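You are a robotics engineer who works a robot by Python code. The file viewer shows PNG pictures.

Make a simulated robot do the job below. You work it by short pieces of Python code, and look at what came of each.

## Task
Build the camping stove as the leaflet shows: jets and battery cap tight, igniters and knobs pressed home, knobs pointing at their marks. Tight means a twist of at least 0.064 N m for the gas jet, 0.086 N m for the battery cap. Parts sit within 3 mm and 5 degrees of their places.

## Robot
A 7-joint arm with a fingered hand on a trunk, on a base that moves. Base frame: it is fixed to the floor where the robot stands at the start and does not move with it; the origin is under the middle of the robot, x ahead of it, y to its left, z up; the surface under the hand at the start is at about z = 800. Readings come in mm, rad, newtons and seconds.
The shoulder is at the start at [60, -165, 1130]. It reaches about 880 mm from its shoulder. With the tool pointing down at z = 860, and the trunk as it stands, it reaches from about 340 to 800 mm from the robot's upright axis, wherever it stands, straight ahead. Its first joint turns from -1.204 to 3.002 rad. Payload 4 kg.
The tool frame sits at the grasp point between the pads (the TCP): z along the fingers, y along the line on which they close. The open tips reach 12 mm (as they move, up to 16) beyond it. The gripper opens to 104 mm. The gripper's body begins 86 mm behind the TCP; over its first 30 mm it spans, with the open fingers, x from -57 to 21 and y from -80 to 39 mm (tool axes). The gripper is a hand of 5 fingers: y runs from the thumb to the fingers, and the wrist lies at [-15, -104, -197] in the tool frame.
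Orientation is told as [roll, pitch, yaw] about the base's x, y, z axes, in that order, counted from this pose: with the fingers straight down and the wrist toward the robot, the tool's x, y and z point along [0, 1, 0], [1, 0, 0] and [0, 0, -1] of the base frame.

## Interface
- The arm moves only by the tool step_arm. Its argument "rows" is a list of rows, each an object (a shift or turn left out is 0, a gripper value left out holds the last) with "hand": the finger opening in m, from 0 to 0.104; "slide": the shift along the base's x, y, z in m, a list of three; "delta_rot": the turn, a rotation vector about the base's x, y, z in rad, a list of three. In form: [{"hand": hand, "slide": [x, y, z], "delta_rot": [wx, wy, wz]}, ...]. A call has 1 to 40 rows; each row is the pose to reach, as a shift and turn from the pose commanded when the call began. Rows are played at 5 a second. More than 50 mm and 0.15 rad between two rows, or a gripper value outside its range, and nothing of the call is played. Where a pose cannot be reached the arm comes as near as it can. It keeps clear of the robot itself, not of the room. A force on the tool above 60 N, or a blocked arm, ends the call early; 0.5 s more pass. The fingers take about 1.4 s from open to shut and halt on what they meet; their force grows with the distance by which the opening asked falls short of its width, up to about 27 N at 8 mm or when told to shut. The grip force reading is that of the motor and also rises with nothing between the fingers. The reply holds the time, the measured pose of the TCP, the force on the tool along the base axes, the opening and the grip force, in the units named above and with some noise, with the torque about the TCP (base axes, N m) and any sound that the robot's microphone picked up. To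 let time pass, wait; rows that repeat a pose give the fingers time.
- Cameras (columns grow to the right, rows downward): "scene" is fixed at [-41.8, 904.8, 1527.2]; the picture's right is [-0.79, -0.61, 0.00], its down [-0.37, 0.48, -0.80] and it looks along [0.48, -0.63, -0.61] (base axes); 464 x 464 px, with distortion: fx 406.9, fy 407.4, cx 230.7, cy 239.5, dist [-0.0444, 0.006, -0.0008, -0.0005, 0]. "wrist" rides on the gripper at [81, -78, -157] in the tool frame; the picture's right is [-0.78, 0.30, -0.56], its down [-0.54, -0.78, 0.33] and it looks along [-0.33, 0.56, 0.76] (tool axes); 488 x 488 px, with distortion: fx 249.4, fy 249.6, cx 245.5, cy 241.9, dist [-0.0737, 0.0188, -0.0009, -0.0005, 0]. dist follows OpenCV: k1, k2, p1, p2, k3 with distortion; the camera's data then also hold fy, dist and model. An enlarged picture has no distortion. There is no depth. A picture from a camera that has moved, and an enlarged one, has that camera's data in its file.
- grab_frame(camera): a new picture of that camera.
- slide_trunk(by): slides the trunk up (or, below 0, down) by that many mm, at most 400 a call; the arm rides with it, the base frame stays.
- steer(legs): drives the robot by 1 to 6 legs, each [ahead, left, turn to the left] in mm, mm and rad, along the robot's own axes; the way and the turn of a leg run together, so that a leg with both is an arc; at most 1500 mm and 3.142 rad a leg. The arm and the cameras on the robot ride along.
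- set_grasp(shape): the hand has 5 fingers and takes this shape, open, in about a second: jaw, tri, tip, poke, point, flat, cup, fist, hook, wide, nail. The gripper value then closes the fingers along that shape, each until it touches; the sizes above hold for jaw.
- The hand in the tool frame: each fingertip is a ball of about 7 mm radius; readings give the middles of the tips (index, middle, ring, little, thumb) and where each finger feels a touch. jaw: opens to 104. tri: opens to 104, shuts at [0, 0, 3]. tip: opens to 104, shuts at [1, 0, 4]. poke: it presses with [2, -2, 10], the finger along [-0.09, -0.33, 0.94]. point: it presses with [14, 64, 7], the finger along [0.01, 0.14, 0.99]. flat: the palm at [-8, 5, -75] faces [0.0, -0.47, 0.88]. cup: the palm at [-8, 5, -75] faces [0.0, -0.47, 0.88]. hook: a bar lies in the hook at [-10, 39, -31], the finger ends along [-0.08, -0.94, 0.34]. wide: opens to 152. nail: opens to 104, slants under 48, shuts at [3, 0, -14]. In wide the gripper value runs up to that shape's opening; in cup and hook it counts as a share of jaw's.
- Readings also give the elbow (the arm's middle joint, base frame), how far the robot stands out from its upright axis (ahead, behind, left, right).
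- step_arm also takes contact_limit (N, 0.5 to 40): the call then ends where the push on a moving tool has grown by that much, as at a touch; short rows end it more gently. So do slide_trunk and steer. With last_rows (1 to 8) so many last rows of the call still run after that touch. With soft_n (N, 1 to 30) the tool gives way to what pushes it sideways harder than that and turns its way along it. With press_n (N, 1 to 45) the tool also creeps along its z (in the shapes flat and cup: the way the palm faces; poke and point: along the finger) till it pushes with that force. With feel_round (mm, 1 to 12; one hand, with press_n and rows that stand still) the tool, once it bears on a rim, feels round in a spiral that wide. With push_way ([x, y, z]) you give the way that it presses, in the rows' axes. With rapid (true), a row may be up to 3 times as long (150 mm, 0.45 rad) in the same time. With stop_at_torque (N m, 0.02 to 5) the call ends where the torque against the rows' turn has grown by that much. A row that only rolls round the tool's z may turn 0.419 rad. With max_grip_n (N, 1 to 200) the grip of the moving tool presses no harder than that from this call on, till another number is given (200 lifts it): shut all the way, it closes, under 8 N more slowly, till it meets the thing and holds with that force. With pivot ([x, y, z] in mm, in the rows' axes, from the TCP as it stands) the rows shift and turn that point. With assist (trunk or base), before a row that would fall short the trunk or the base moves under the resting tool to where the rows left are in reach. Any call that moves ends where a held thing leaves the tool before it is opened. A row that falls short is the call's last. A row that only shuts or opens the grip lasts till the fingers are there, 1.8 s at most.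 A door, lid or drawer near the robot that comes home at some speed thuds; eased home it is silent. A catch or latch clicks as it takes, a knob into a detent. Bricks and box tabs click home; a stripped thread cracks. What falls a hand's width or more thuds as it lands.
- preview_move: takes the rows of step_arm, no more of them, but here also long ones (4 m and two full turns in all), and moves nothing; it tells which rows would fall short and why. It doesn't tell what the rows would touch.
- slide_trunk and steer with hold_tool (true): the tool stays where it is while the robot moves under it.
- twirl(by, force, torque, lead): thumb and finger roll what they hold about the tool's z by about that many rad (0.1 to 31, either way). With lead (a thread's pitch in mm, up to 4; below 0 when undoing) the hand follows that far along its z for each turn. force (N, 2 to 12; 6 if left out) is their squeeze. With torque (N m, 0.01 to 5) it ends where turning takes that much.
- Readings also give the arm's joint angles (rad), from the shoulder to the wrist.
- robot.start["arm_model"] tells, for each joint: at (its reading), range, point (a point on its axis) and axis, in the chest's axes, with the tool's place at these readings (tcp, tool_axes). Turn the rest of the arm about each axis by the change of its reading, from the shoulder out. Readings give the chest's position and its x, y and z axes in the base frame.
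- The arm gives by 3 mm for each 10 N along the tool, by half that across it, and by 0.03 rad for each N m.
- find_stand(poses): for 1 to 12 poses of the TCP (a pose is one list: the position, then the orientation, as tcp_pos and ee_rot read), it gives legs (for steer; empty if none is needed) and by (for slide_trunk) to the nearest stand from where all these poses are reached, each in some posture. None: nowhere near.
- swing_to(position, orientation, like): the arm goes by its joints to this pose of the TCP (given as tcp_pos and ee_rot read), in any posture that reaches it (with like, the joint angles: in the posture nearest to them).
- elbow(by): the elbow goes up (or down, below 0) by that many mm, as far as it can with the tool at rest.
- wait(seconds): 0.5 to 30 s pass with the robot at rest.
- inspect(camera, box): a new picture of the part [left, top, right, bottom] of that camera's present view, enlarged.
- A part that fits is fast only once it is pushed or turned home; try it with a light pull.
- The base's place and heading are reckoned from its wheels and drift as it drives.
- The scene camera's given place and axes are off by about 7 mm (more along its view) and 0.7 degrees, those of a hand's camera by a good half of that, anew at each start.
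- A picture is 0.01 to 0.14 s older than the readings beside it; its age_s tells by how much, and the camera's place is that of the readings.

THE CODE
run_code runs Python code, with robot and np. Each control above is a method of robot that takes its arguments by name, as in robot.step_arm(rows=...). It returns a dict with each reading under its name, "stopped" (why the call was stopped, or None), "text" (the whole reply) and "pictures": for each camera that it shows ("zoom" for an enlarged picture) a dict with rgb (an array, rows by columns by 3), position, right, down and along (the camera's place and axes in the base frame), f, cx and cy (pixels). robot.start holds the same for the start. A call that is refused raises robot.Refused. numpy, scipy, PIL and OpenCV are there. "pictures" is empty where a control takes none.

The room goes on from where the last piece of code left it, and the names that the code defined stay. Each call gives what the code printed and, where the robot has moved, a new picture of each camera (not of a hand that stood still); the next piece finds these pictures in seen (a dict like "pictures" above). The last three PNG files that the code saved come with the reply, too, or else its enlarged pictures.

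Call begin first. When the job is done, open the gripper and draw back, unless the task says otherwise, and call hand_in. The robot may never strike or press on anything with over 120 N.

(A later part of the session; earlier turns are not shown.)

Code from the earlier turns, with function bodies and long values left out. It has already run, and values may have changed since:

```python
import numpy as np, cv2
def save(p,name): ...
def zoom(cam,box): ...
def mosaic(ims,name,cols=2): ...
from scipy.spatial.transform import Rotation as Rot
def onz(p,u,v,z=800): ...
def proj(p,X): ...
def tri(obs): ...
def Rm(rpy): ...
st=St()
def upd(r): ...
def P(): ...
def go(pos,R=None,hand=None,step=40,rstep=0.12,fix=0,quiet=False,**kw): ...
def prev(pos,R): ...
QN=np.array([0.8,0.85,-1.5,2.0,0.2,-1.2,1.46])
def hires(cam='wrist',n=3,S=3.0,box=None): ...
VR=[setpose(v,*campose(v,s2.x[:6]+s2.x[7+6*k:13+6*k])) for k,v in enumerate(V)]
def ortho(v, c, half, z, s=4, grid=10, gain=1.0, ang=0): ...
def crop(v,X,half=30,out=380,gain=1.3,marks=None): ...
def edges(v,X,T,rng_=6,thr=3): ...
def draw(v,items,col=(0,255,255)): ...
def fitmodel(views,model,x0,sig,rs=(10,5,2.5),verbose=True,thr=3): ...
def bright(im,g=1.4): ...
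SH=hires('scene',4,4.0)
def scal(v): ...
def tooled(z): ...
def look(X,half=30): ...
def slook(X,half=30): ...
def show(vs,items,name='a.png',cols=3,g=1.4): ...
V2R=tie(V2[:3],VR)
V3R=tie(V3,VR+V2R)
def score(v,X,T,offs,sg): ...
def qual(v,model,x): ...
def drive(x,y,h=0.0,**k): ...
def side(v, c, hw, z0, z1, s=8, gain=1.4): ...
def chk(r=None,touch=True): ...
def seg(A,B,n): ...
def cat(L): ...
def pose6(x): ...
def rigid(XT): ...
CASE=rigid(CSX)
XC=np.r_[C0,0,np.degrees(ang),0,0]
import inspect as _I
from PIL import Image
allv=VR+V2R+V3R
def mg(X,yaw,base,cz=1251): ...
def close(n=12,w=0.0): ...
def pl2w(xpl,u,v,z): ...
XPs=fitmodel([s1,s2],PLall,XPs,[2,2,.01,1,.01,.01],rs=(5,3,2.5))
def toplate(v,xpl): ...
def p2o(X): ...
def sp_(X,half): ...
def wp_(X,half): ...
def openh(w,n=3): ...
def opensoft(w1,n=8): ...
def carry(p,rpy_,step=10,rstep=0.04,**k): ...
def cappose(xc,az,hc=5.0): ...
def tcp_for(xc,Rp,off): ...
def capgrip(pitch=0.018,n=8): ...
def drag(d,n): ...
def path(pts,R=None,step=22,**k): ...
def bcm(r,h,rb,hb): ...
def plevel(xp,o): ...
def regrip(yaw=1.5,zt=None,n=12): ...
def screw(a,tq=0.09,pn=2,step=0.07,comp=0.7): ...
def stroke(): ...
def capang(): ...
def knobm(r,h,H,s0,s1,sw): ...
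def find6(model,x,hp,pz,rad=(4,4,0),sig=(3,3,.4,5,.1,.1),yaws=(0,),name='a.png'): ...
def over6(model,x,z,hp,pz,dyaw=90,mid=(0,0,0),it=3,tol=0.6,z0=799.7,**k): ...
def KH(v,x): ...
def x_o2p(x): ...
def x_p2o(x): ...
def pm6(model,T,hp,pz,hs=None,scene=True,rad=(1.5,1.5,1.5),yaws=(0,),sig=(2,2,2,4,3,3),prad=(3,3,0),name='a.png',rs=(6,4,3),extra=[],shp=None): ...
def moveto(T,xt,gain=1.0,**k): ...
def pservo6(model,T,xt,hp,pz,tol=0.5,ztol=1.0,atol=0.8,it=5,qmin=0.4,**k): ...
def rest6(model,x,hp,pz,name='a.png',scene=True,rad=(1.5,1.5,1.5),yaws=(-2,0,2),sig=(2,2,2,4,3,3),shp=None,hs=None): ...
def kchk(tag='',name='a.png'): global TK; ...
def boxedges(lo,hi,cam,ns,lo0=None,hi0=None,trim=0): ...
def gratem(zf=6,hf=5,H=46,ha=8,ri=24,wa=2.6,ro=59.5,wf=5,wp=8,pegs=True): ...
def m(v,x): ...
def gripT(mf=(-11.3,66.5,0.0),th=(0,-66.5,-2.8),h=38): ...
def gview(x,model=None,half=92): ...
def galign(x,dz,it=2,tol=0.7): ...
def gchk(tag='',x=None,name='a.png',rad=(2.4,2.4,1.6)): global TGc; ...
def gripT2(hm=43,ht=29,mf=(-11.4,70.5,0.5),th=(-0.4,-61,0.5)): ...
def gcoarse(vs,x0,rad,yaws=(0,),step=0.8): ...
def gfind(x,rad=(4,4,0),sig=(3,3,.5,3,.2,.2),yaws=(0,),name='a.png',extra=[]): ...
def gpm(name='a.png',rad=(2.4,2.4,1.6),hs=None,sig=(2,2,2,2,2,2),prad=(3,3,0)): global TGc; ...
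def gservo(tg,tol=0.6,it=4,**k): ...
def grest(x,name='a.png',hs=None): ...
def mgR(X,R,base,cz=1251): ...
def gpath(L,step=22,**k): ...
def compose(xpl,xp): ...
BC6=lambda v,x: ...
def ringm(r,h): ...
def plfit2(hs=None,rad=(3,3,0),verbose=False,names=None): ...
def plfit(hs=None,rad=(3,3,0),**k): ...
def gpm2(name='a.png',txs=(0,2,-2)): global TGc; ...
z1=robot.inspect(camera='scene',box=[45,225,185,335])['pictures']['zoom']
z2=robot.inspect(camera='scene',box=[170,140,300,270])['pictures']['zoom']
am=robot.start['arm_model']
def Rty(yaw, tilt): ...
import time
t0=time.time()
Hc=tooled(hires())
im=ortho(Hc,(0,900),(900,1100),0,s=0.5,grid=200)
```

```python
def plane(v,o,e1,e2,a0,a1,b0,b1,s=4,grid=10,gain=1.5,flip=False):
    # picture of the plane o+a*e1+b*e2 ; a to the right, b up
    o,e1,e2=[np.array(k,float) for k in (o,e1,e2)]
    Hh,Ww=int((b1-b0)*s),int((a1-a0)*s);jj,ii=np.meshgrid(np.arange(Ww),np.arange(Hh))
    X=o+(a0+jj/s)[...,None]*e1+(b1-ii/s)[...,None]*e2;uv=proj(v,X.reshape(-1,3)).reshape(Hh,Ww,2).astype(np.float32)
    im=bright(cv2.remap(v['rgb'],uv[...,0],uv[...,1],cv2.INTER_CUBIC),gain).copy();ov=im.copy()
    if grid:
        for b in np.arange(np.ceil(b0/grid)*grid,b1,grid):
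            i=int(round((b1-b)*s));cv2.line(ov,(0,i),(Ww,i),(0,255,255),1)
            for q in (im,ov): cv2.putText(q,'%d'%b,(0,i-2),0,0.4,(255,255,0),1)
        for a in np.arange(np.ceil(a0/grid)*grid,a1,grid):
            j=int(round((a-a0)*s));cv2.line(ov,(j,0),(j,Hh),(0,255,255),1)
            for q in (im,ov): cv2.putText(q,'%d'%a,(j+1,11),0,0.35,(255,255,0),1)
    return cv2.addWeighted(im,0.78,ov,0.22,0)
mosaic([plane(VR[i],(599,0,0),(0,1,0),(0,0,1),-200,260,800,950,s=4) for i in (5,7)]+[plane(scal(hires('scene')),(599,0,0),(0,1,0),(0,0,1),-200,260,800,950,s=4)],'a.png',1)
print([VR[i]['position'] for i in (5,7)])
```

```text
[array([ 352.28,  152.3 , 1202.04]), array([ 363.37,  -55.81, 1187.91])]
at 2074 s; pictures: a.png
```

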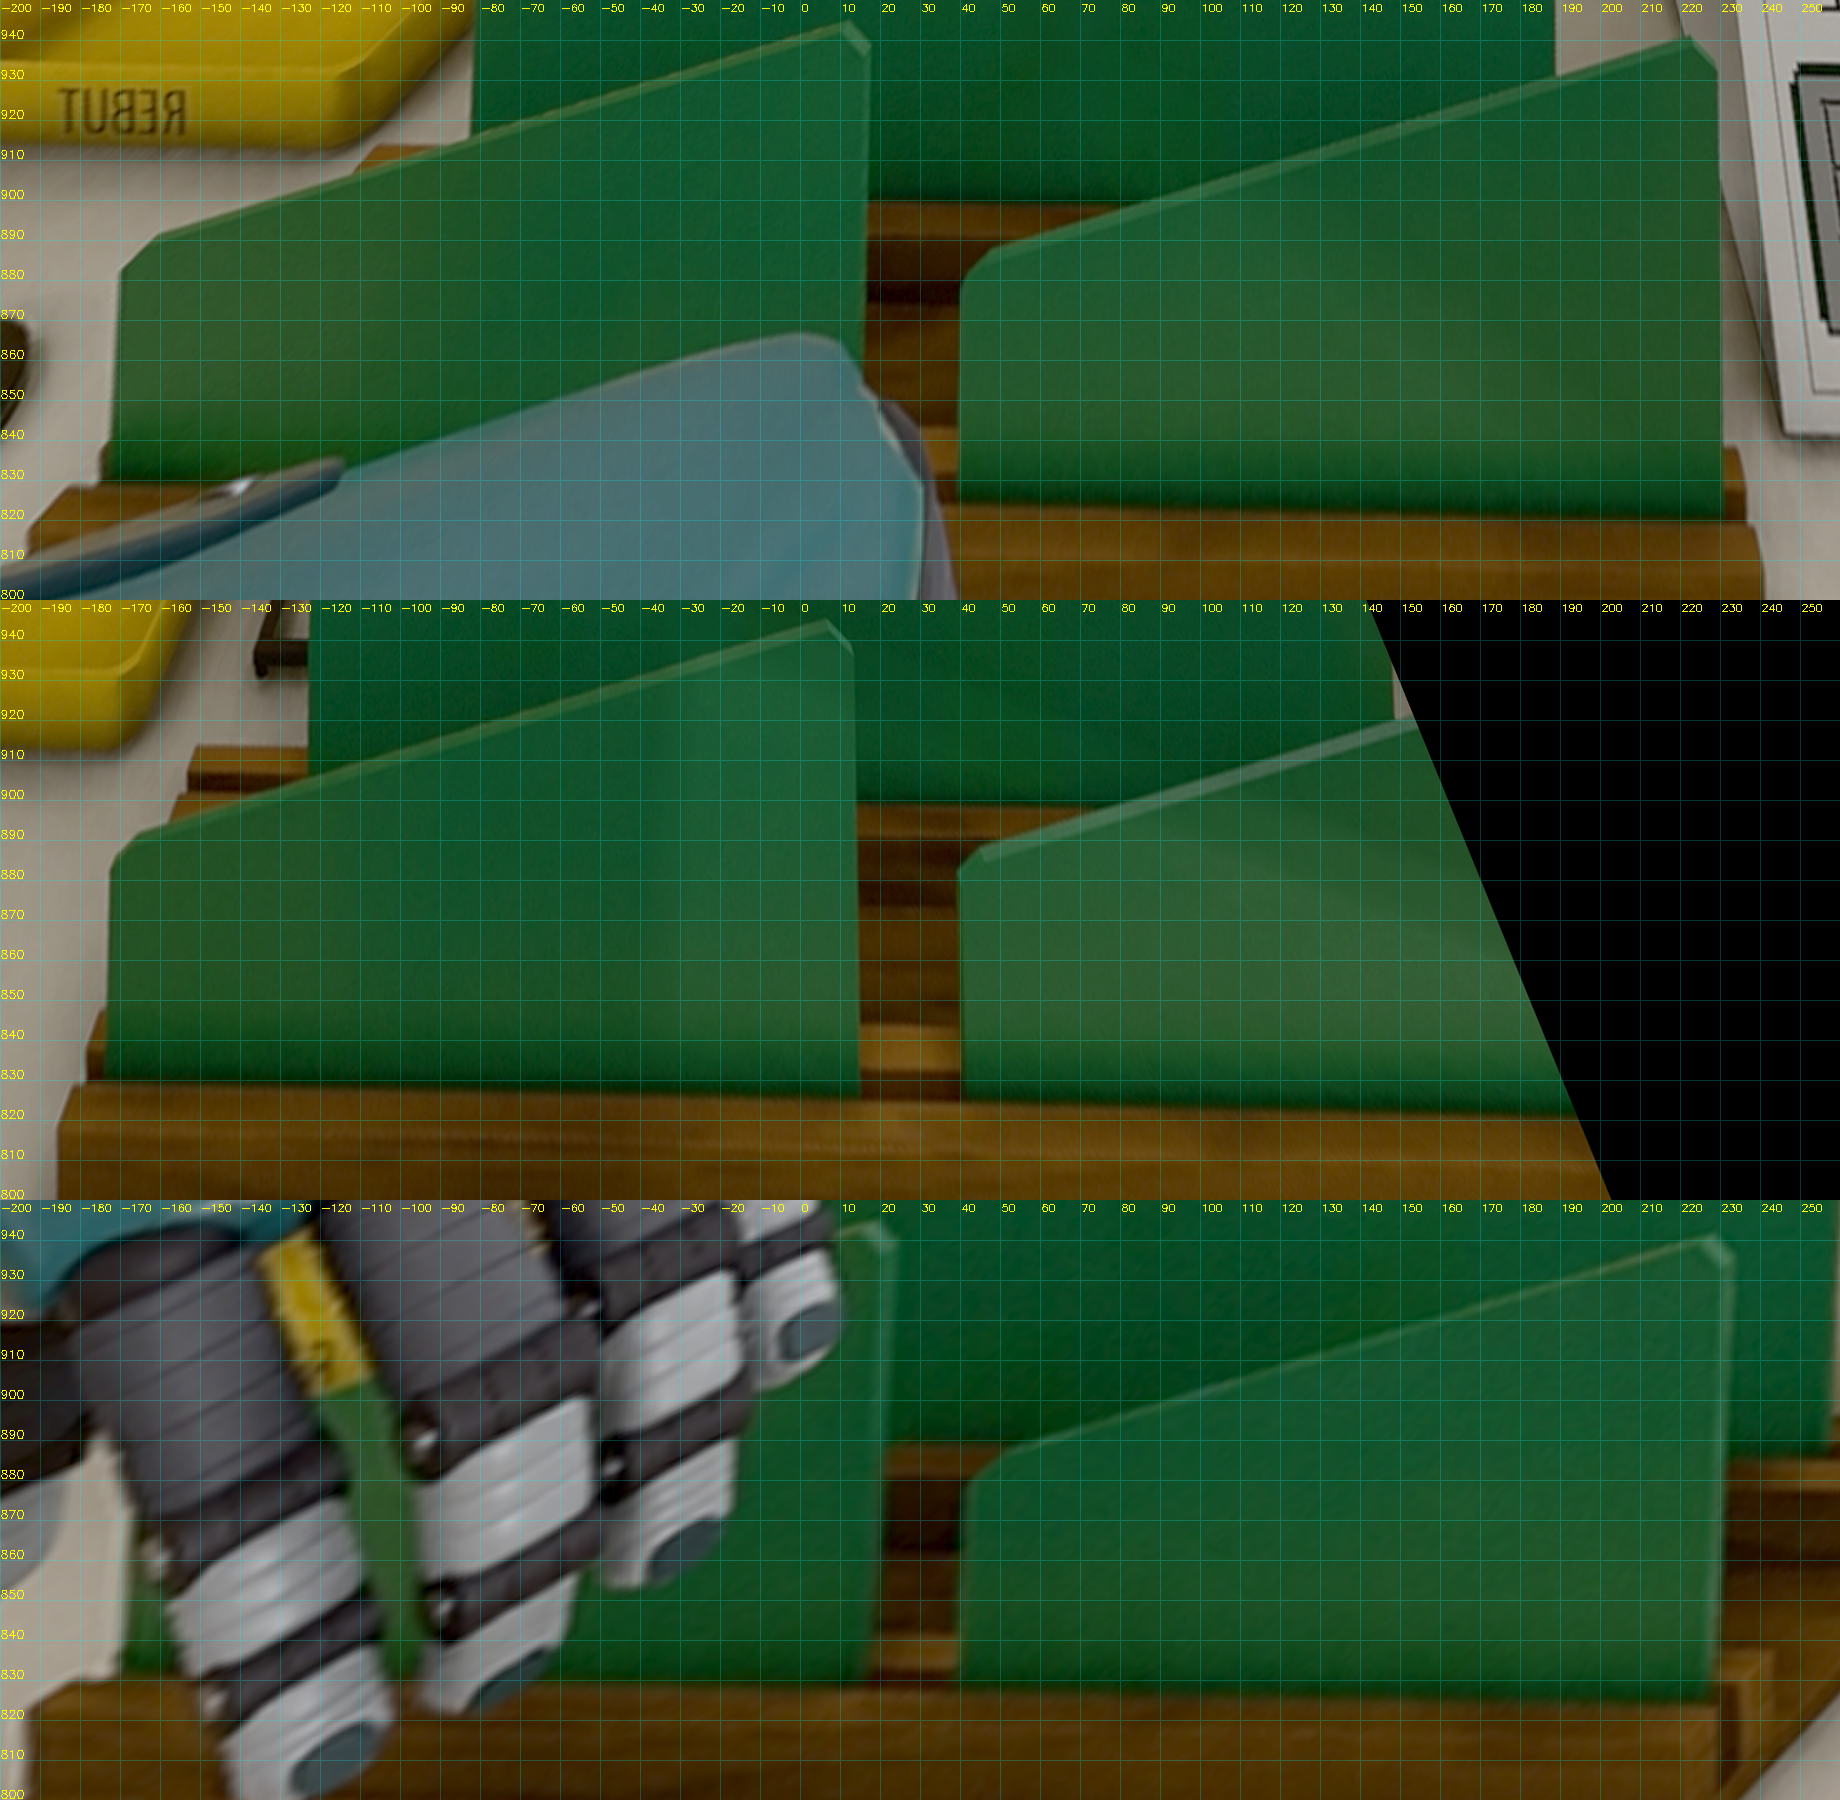

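```python
def shpoly(L,H0,H1,c=6,cb=0):
    a=L/2
    return np.array([(-a,0),(a,0),(a,H1-c),(a-c,H1),(-a+c,H0),(-a,H0-c)],float)
def shmodel(poly,t=2.0,zmin=0,dens=5.0,bottom=True,mask=None):
    def m(v,x):
        R=pose6(x);cam=R.T@(v['position']-x[:3]);Ls=[]
        x_=v.get('xref',None)
        if x_ is not None: cam=pose6(x_).T@(v['position']-x_[:3])
        for i in range(len(poly)):
            A,B=poly[i],poly[(i+1)%len(poly)]
            if i==0 and (not bottom or zmin>0): continue
            A=A.copy();B=B.copy()
            A[1]=max(A[1],zmin);B[1]=max(B[1],zmin)
            d=B-A;n=np.array([d[1],-d[0]]);vis=np.dot(cam[[0,2]]-A,n)>0
            y=t/2*np.sign(cam[1])*(-1 if vis else 1)
            k=m.n.setdefault(i,max(2,int(np.linalg.norm(d)/dens)))
            Ls.append(seg([A[0],y,A[1]],[B[0],y,B[1]],k))
        X,T=cat(Ls);return X@R.T+x[:3],T@R.T
    m.n={}
    return m
print([(i,v['position'].round().tolist()) for i,v in enumerate(allv)])
SC_=scal(hires('scene'))
SSm=shmodel(shpoly(189,78,131),zmin=26)
x1=np.array([600,134,808,90.8,0,0.5]);x2=np.array([603,-80,808,90.8,0,0.5])
use=[0,1,5,6,7,8,12,13,14]
vs=[crop(allv[i],[600,30,880],260,out=1300,gain=1) for i in use]
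mosaic([cv2.resize(draw(dict(v,rgb=bright(v['rgb'],1.5)),[SSm(v,x1)[0],SSm(v,x2)[0]]),(650,650)) for v in vs],'a.png',3)
```

```text
[(0, [371.0, 29.0, 1241.0]), (1, [323.0, 148.0, 1176.0]), (2, [308.0, 73.0, 1161.0]), (3, [344.0, -17.0, 1149.0]), (4, [331.0, 217.0, 1197.0]), (5, [352.0, 152.0, 1202.0]), (6, [396.0, 97.0, 1169.0]), (7, [363.0, -56.0, 1188.0]), (8, [404.0, -137.0, 1192.0]), (9, [360.0, 365.0, 1142.0]), (10, [358.0, 417.0, 1125.0]), (11, [302.0, 544.0, 1115.0]), (12, [503.0, 120.0, 1239.0]), (13, [559.0, 26.0, 1211.0]), (14, [607.0, -33.0, 1214.0]), (15, [523.0, -216.0, 1162.0]), (16, [374.0, -292.0, 1144.0])]
at 2074 s; pictures: a.png
```

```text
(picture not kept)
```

```python
vsA=[allv[i] for i in use]
_n={}
def mk(poly,zmin=26,key='s'):
    m=shmodel(poly,zmin=zmin);m.n=_n.setdefault(key,{});return m
def jm(v,y):
    m=mk(shpoly(y[0],y[1],y[2],y[3]))
    return cat([m(v,np.array([y[4],y[5],808,y[6],0,y[7]])),m(v,np.array([y[8],y[9],808,y[10],0,y[11]]))])
y=fitmodel(vsA,jm,[189,78,131,6,600,134,90.8,0.5,603,-80,90.8,0.5],[3,3,3,2,3,3,1,2,3,3,1,2],rs=(8,5,3));YS=y
print([round(float(qual(v,jm,y)),2) for v in vsA])
def bm(v,y):
    return mk(shpoly(y[0],y[1],y[1],y[2]),key='b')(v,np.array([y[3],y[4],808,y[5],0,y[6]]))
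yb=fitmodel(vsA,bm,[338,130,6,662,28.5,90.8,0.5],[4,4,2,4,4,1,2],rs=(14,8,5,3));YB=yb
print([round(float(qual(v,bm,yb)),2) for v in vsA])
mosaic([draw(dict(v,rgb=bright(v['rgb'],1.5)),[jm(v,y)[0],bm(v,yb)[0]]) for v in [crop(allv[i],[620,30,880],230,out=950,gain=1) for i in (0,5,12,13)]],'a.png',2)
```

```text
[189.33  76.53 130.75   6.26 595.1  134.68  91.02   3.35 599.53 -80.38  90.61   2.6 ] n 893 med 0.29
[0.72, 0.65, 0.89, 0.71, 0.7, 0.65, 0.95, 0.92, 0.16]
[338.41 130.75   6.1  656.19  28.14  90.87   3.42] n 682 med 0.31
[0.6, 0.5, 0.93, 0.66, 0.79, 0.76, 0.71, 0.91, 0.13]
at 2074 s; pictures: a.png
```

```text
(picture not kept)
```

```python
print(XPs,XC)
ims=[]
for X in [(72,183,-10),(-120,183,-10)]:
    v=slook(pl2w(XPs,*X),35);ims.append(cv2.resize(bright(v['rgb'],1.8),(620,620)))
v=look(p2o([-120,183,845]),35);ims.append(cv2.resize(bright(v['rgb'],1.8),(620,620)))
for i,X in [(7,(75,-178,-5)),(12,(75,-178,-5)),(1,(75,-178,-5)),(1,(-120,-183,-5)),(0,(-120,-183,-5)),(5,(75,178,-5))]:
    ims.append(crop(allv[i],pl2w(XPs,*X),35,out=620,gain=1.8)['rgb'])
mosaic(ims,'a.png',3)
```

```text
[434.95  65.54 849.     8.65   0.03   0.  ] [433.33  64.85   0.     8.71   0.     0.  ]
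at 2074 s; pictures: a.png
```

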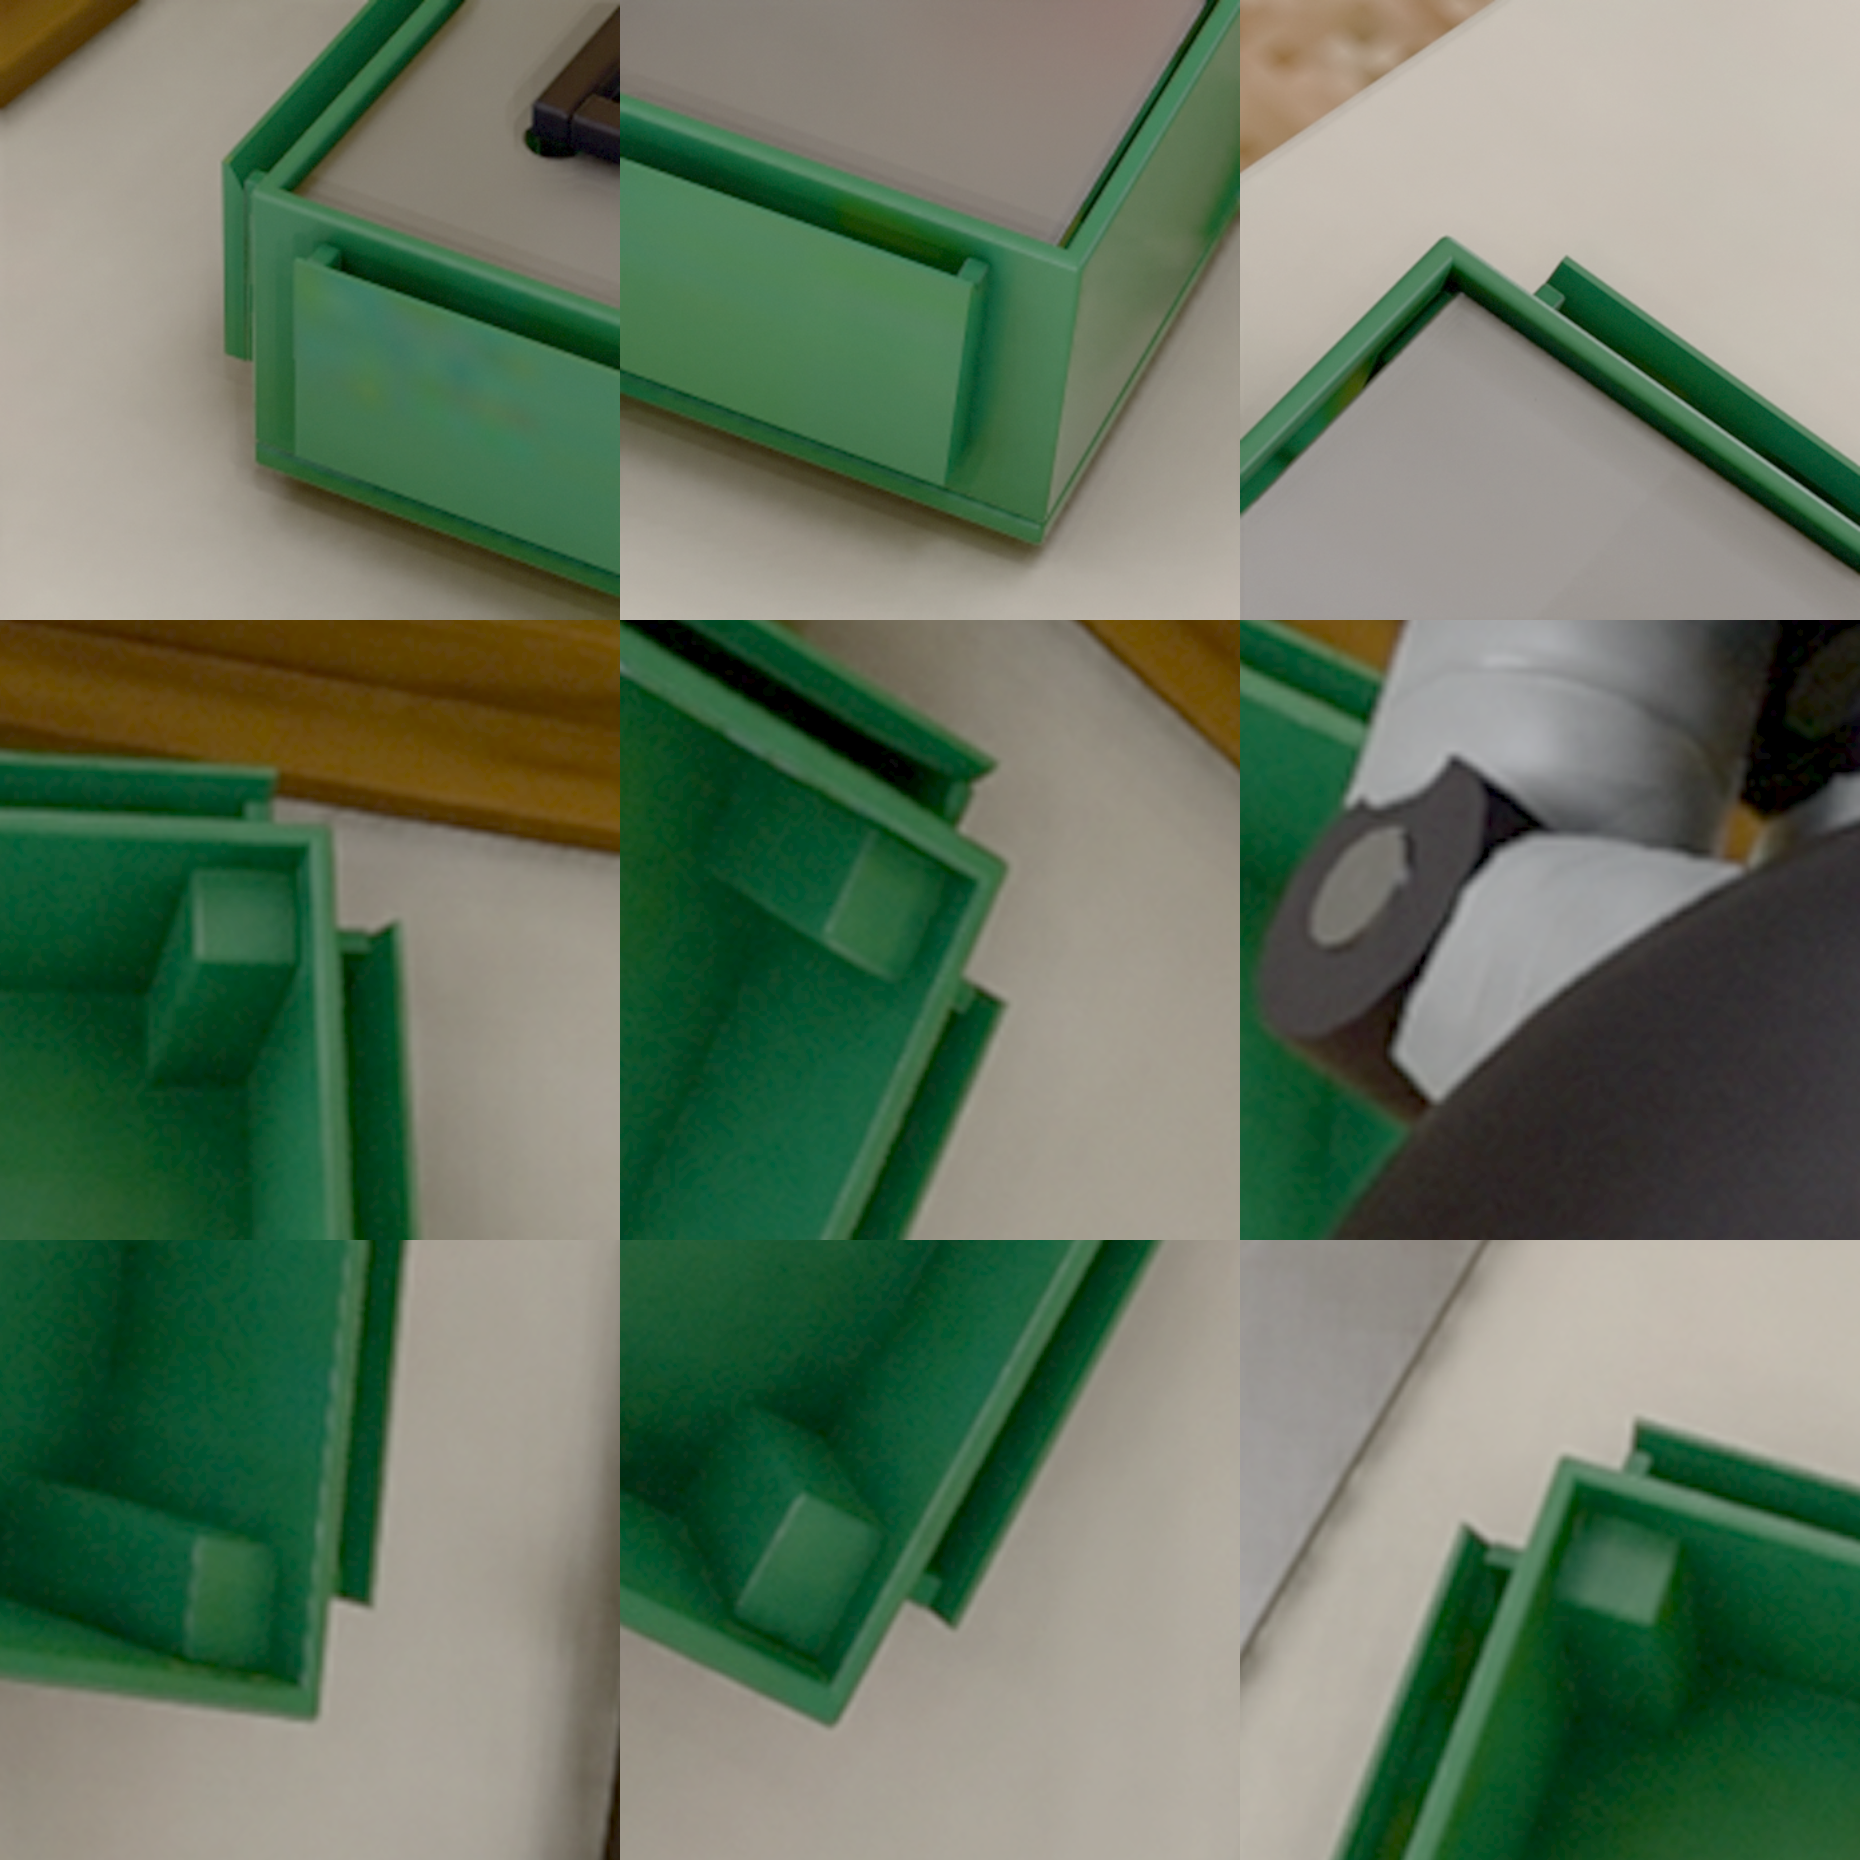

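```python
def w2c(X): return pose6(XC).T@(np.array(X)-[XC[0],XC[1],0])
def c2w(X): return pose6(XC)@np.array(X,float)+[XC[0],XC[1],0]
def cornerviews(Xc,idx,half=16,out=620):
    return [crop(allv[i],c2w(Xc),half,out=out,gain=2.0) for i in idx]
CV1=cornerviews((78,-177,848),(6,7,8,12,13,15),half=19)
mosaic(CV1,'a.png',3)
CV2=cornerviews((-126,-182,848),(0,1,6,7,8,4),half=19)
mosaic(CV2,'b.png',3)
```

```text
at 2074 s; pictures: a.png, b.png
```

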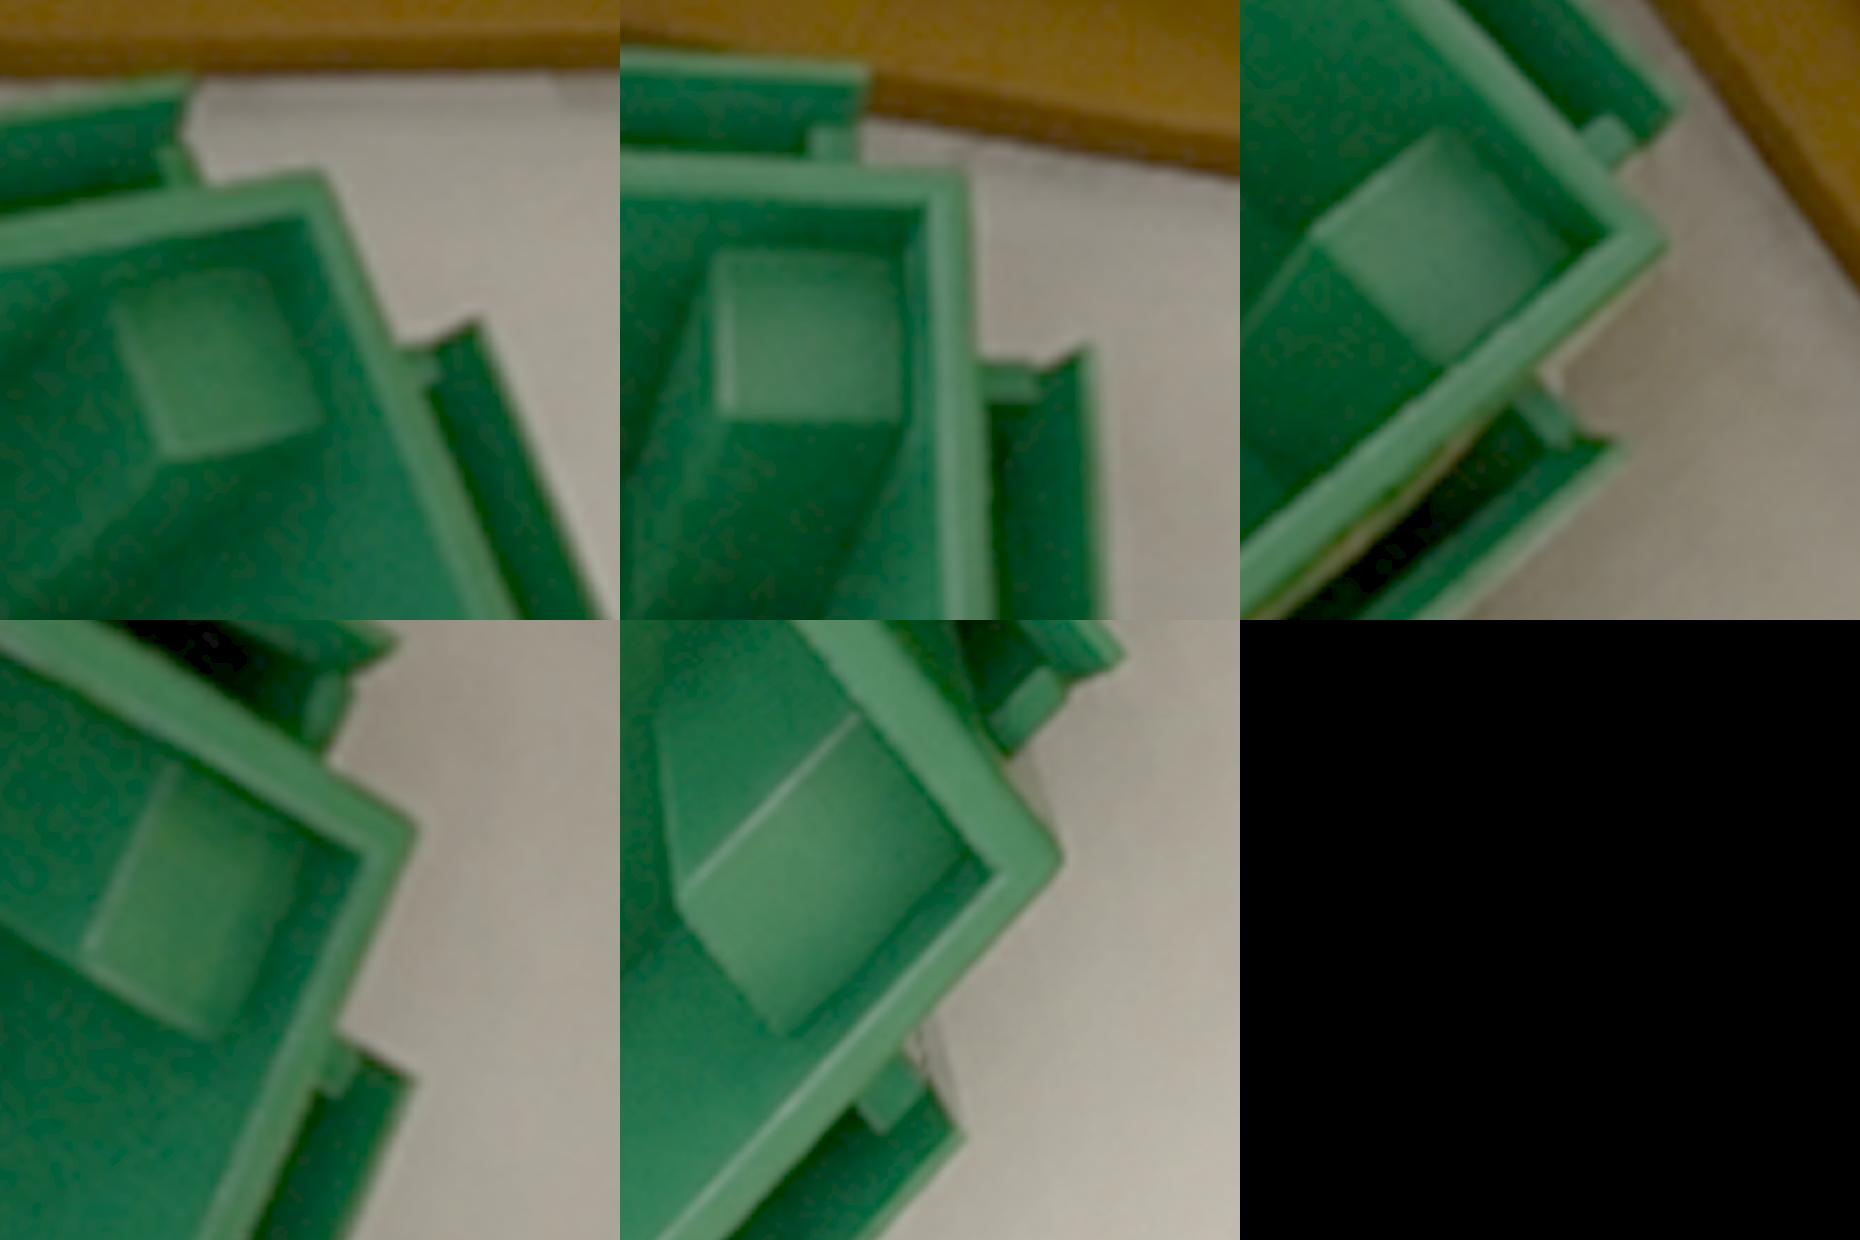

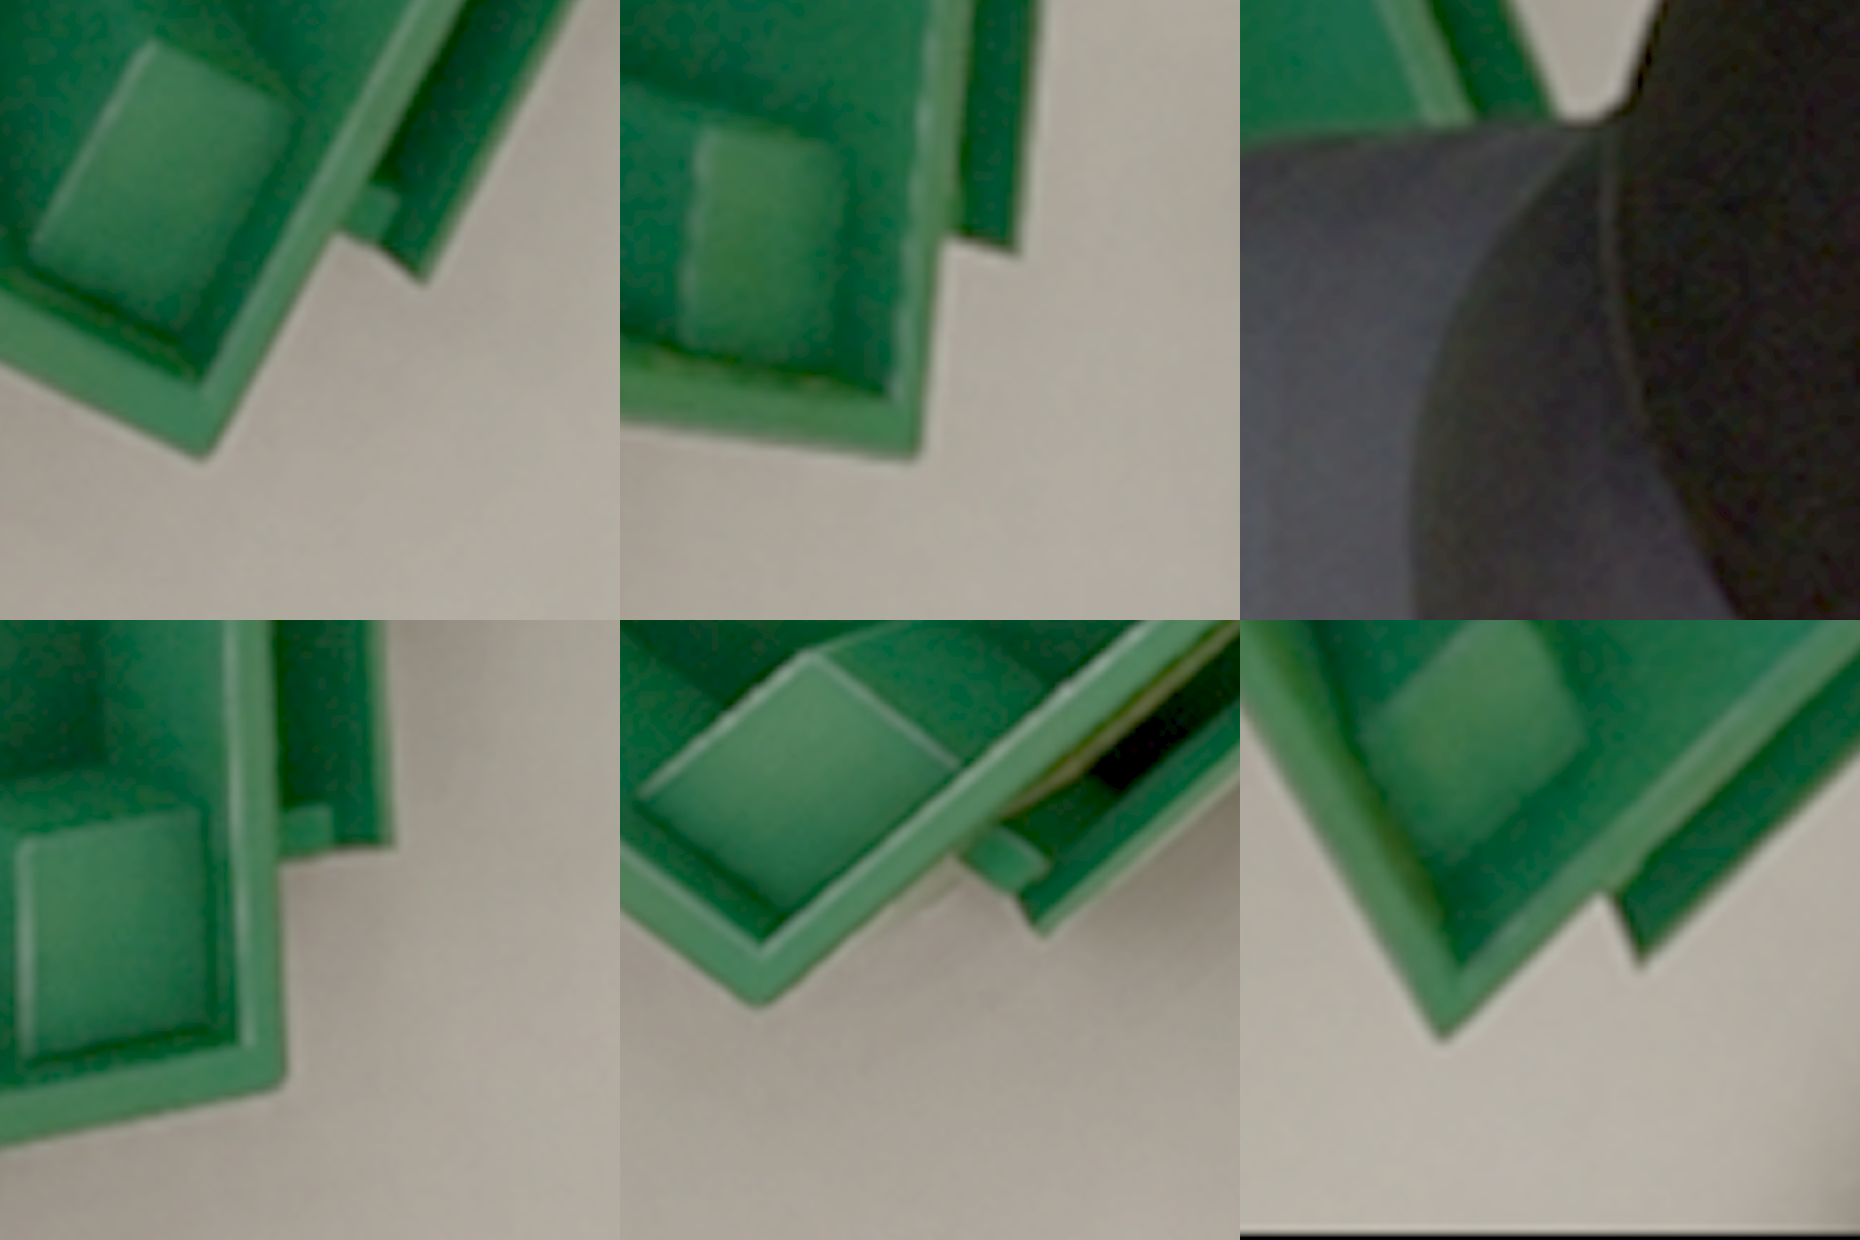

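```python
def tr(CV,pts,nm):
    obs=[(CV[(y//620)*3+x//620],x%620,y%620) for x,y in pts];X,e=tri(obs);print(nm,w2c(X),np.round(e,2))
tr(CV1,[(325,168),(968,172),(1672,243),(422,828),(1066,858)],'case rear right')
tr(CV1,[(481,316),(1096,341),(1630,445),(421,1081),(968,1137)],'side flare rear')
tr(CV1,[(194,70),(872,64),(1683,108),(403,642),(1130,656)],'back flare right')
tr(CV1,[(442,384),(1037,402),(1560,449),(338,1097),(882,1134)],'side stop inner rear')
tr(CV1,[(155,150),(811,127),(1610,114),(321,670),(1043,668)],'back stop inner right')
tr(CV2,[(205,464),(920,464),(288,1088),(760,1009),(1443,1045)],'case front right')
tr(CV2,[(424,288),(1020,258),(397,849),(1043,940),(1640,973)],'side flare front')
tr(CV2,[(401,200),(329,803),(1050,863)],'side stop inner front')
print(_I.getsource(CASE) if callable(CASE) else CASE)
```

```text
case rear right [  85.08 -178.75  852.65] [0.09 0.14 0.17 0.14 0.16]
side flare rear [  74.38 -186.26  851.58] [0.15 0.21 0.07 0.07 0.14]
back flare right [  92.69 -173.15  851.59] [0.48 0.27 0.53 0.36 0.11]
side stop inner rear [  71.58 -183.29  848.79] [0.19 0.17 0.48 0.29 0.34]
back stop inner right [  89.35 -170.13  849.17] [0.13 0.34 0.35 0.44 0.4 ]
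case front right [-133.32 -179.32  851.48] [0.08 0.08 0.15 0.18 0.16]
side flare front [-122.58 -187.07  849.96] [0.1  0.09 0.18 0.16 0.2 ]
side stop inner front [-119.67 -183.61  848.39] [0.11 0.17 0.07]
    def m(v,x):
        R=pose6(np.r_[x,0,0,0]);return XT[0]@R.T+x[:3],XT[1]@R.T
at 2074 s; pictures: none, as the robot has not moved
```

```python
print(prev([420,-80,1060],[0,0,0]))
go([420,-80,1060],[0,0,0])
upd(robot.set_grasp(shape='tri'));openh(22,n=6)
print(st.r['fingertips'],st.r['elbow'],st.r['joint angles'])
drive(-60,330)
print(st.r['elbow'],st.r['chest position'])
```

```text
every row is in reach
fingertips at the last pose, as now bent (base frame): [[478.0, -74.0, 1058.0], [478.0, -91.0, 1057.0], [480.0, -106.0, 1060.0], [477.0, -122.0, 1080.0], [359.0, -79.0, 1059.0]]
t 2078.0 p [418.8, -81.4, 1060.6] rot [-0.002, 0.001, -0.002] F [0.0, 0.4, 0.6] T [-0.03, 0.01, 0.03] w 101.2 g 0.0 stop None
t 2081.5 p [418.8, -81.4, 1060.6] rot [-0.002, 0.001, -0.002] F [0.8, 0.5, -0.8] T [-0.01, 0.02, 0.02] w 22.2 g 0.2 stop None
[[9.6, 18.7, 4.0], [-7.9, 18.0, 5.0], [-25.2, -6.5, -54.9], [-36.2, -8.5, -61.6], [0.3, -18.9, 2.5]] [176.4, -340.4, 1107.1] [0.948, 0.73, -0.784, 2.124, 0.73, -1.745, 0.941]
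base [-60.2, 327.0, -0.001] None [460.0, 197.4, 1061.3]
[216.7, -57.5, 1107.8] [-58.8, 318.9, 1249.8]
at 2084 s; pictures: scene, wrist
```

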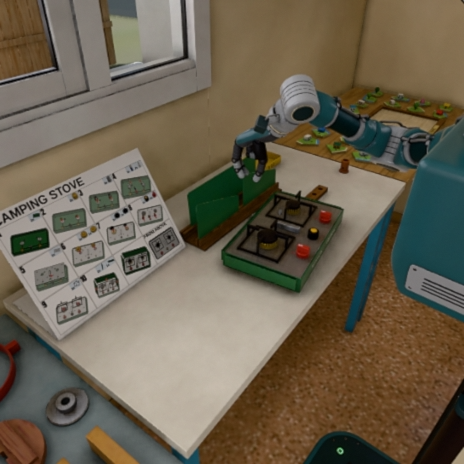

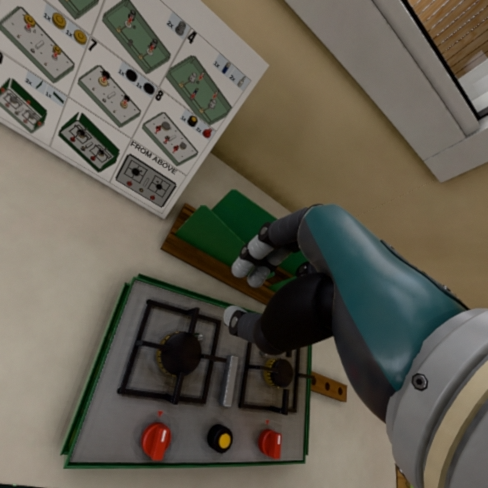

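```python
Hc=tooled(hires())
z=zoom('wrist',[0,60,190,230]);Image.fromarray(bright(z['rgb'],1.4)).rotate(37,resample=Image.BICUBIC).resize((1100,1000)).save('b.png')
def casemodel(p,dens=5,which='LRBF'):
    # case frame, origin at z=849 ; p: flare out (side), flare z, rim v, front u, back u, flare back, half len side, half len back
    fv,fz,rv,u0,u1,fu,hs,hb=p;uc=(u0+u1)/2
    def m(v,x):
        R=pose6(np.r_[x,0,0,0]);cam=R.T@(v['position']-x[:3]);Ls=[]
        for s,k in ((1,'L'),(-1,'R')):
            if k not in which: continue
            if s*cam[1]<fv+40: Ls.append(seg([uc-hs,s*fv,fz],[uc+hs,s*fv,fz],38))
            else: Ls.append(seg([uc-hs,s*(fv-.4),fz+.3],[uc+hs,s*(fv-.4),fz+.3],38))
            if s*cam[1]<rv:
                Ls+= [seg([u0,s*rv,3],[uc-hs-2,s*rv,3],4),seg([u1,s*rv,3],[uc+hs+2,s*rv,3],4)]
            if cam[0]<u1: Ls.append(seg([u1,s*rv,3],[u1,s*(hb+1),3],3))
            for e in (1,-1):
                if e*(cam[0]-uc)<hs: Ls.append(seg([uc+e*hs,s*fv,fz],[uc+e*hs,s*(rv+4),-0.5],3))
        if 'B' in which: Ls.append(seg([fu,-hb,fz],[fu,hb,fz],50))
        if 'F' in which and cam[0]>u0: Ls.append(seg([u0,-rv,3],[u0,rv,3],50))
        X,T=cat(Ls);return X@R.T+x[:3],T@R.T
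    return m
XCs=np.array([XC[0],XC[1],849,XC[3],0,0])
idx=[0,1,2,3,4,5,6,7,8,12]
def cm(v,y): return casemodel(y[:8])(v,np.array([XC[0],XC[1]+y[8],849,XC[3]+y[9],0,0]))
y=fitmodel([allv[i] for i in idx],cm,[186.7,2,179.5,-133.4,85.2,92.6,98.5,173.2,0,0],[1,1,1,1,1,1,1,.5,1,.3],rs=(4,3,2.5));PC=y[:8];print([round(float(qual(allv[i],cm,y)),2) for i in idx])
CM=casemodel(PC)
plfit(None,(9,9,0));print(st.xpl,plfit.info)
xc=compose(st.xpl,np.array([-1,-.6,849,0,0,0]));print(xc)
xc=fitmodel([Hc],CM,xc,[2,2,.7,1,.15,.15],rs=(5,3,2.5));print(x_o2p(xc),qual(Hc,CM,xc))
v=crop(Hc,xc[:3],230,out=1400,gain=1);show([v],[CM(v,xc)[0]],'a.png',1)
```

```text
[ 186.11    2.5   179.1  -133.56   85.31   92.02   98.2   173.2     0.21    0.03] n 1214 med 0.27
[0.62, 0.63, 0.64, 0.3, 0.81, 0.6, 0.51, 0.55, 0.49, 0.32]
[442.41  71.12 849.03  10.26   0.15   0.18] {'bat': 0.94, 'kL': 0.91, 'kR': 0.85}
[441.53  70.35 849.03  10.26   0.15   0.18]
[441.69  71.24 849.08  10.4    0.09   0.26] n 161 med 0.2
[ -0.69   0.24 849.04   0.14  -0.04   0.09] 0.7821782178217822
at 2084 s; pictures: b.png, a.png
```

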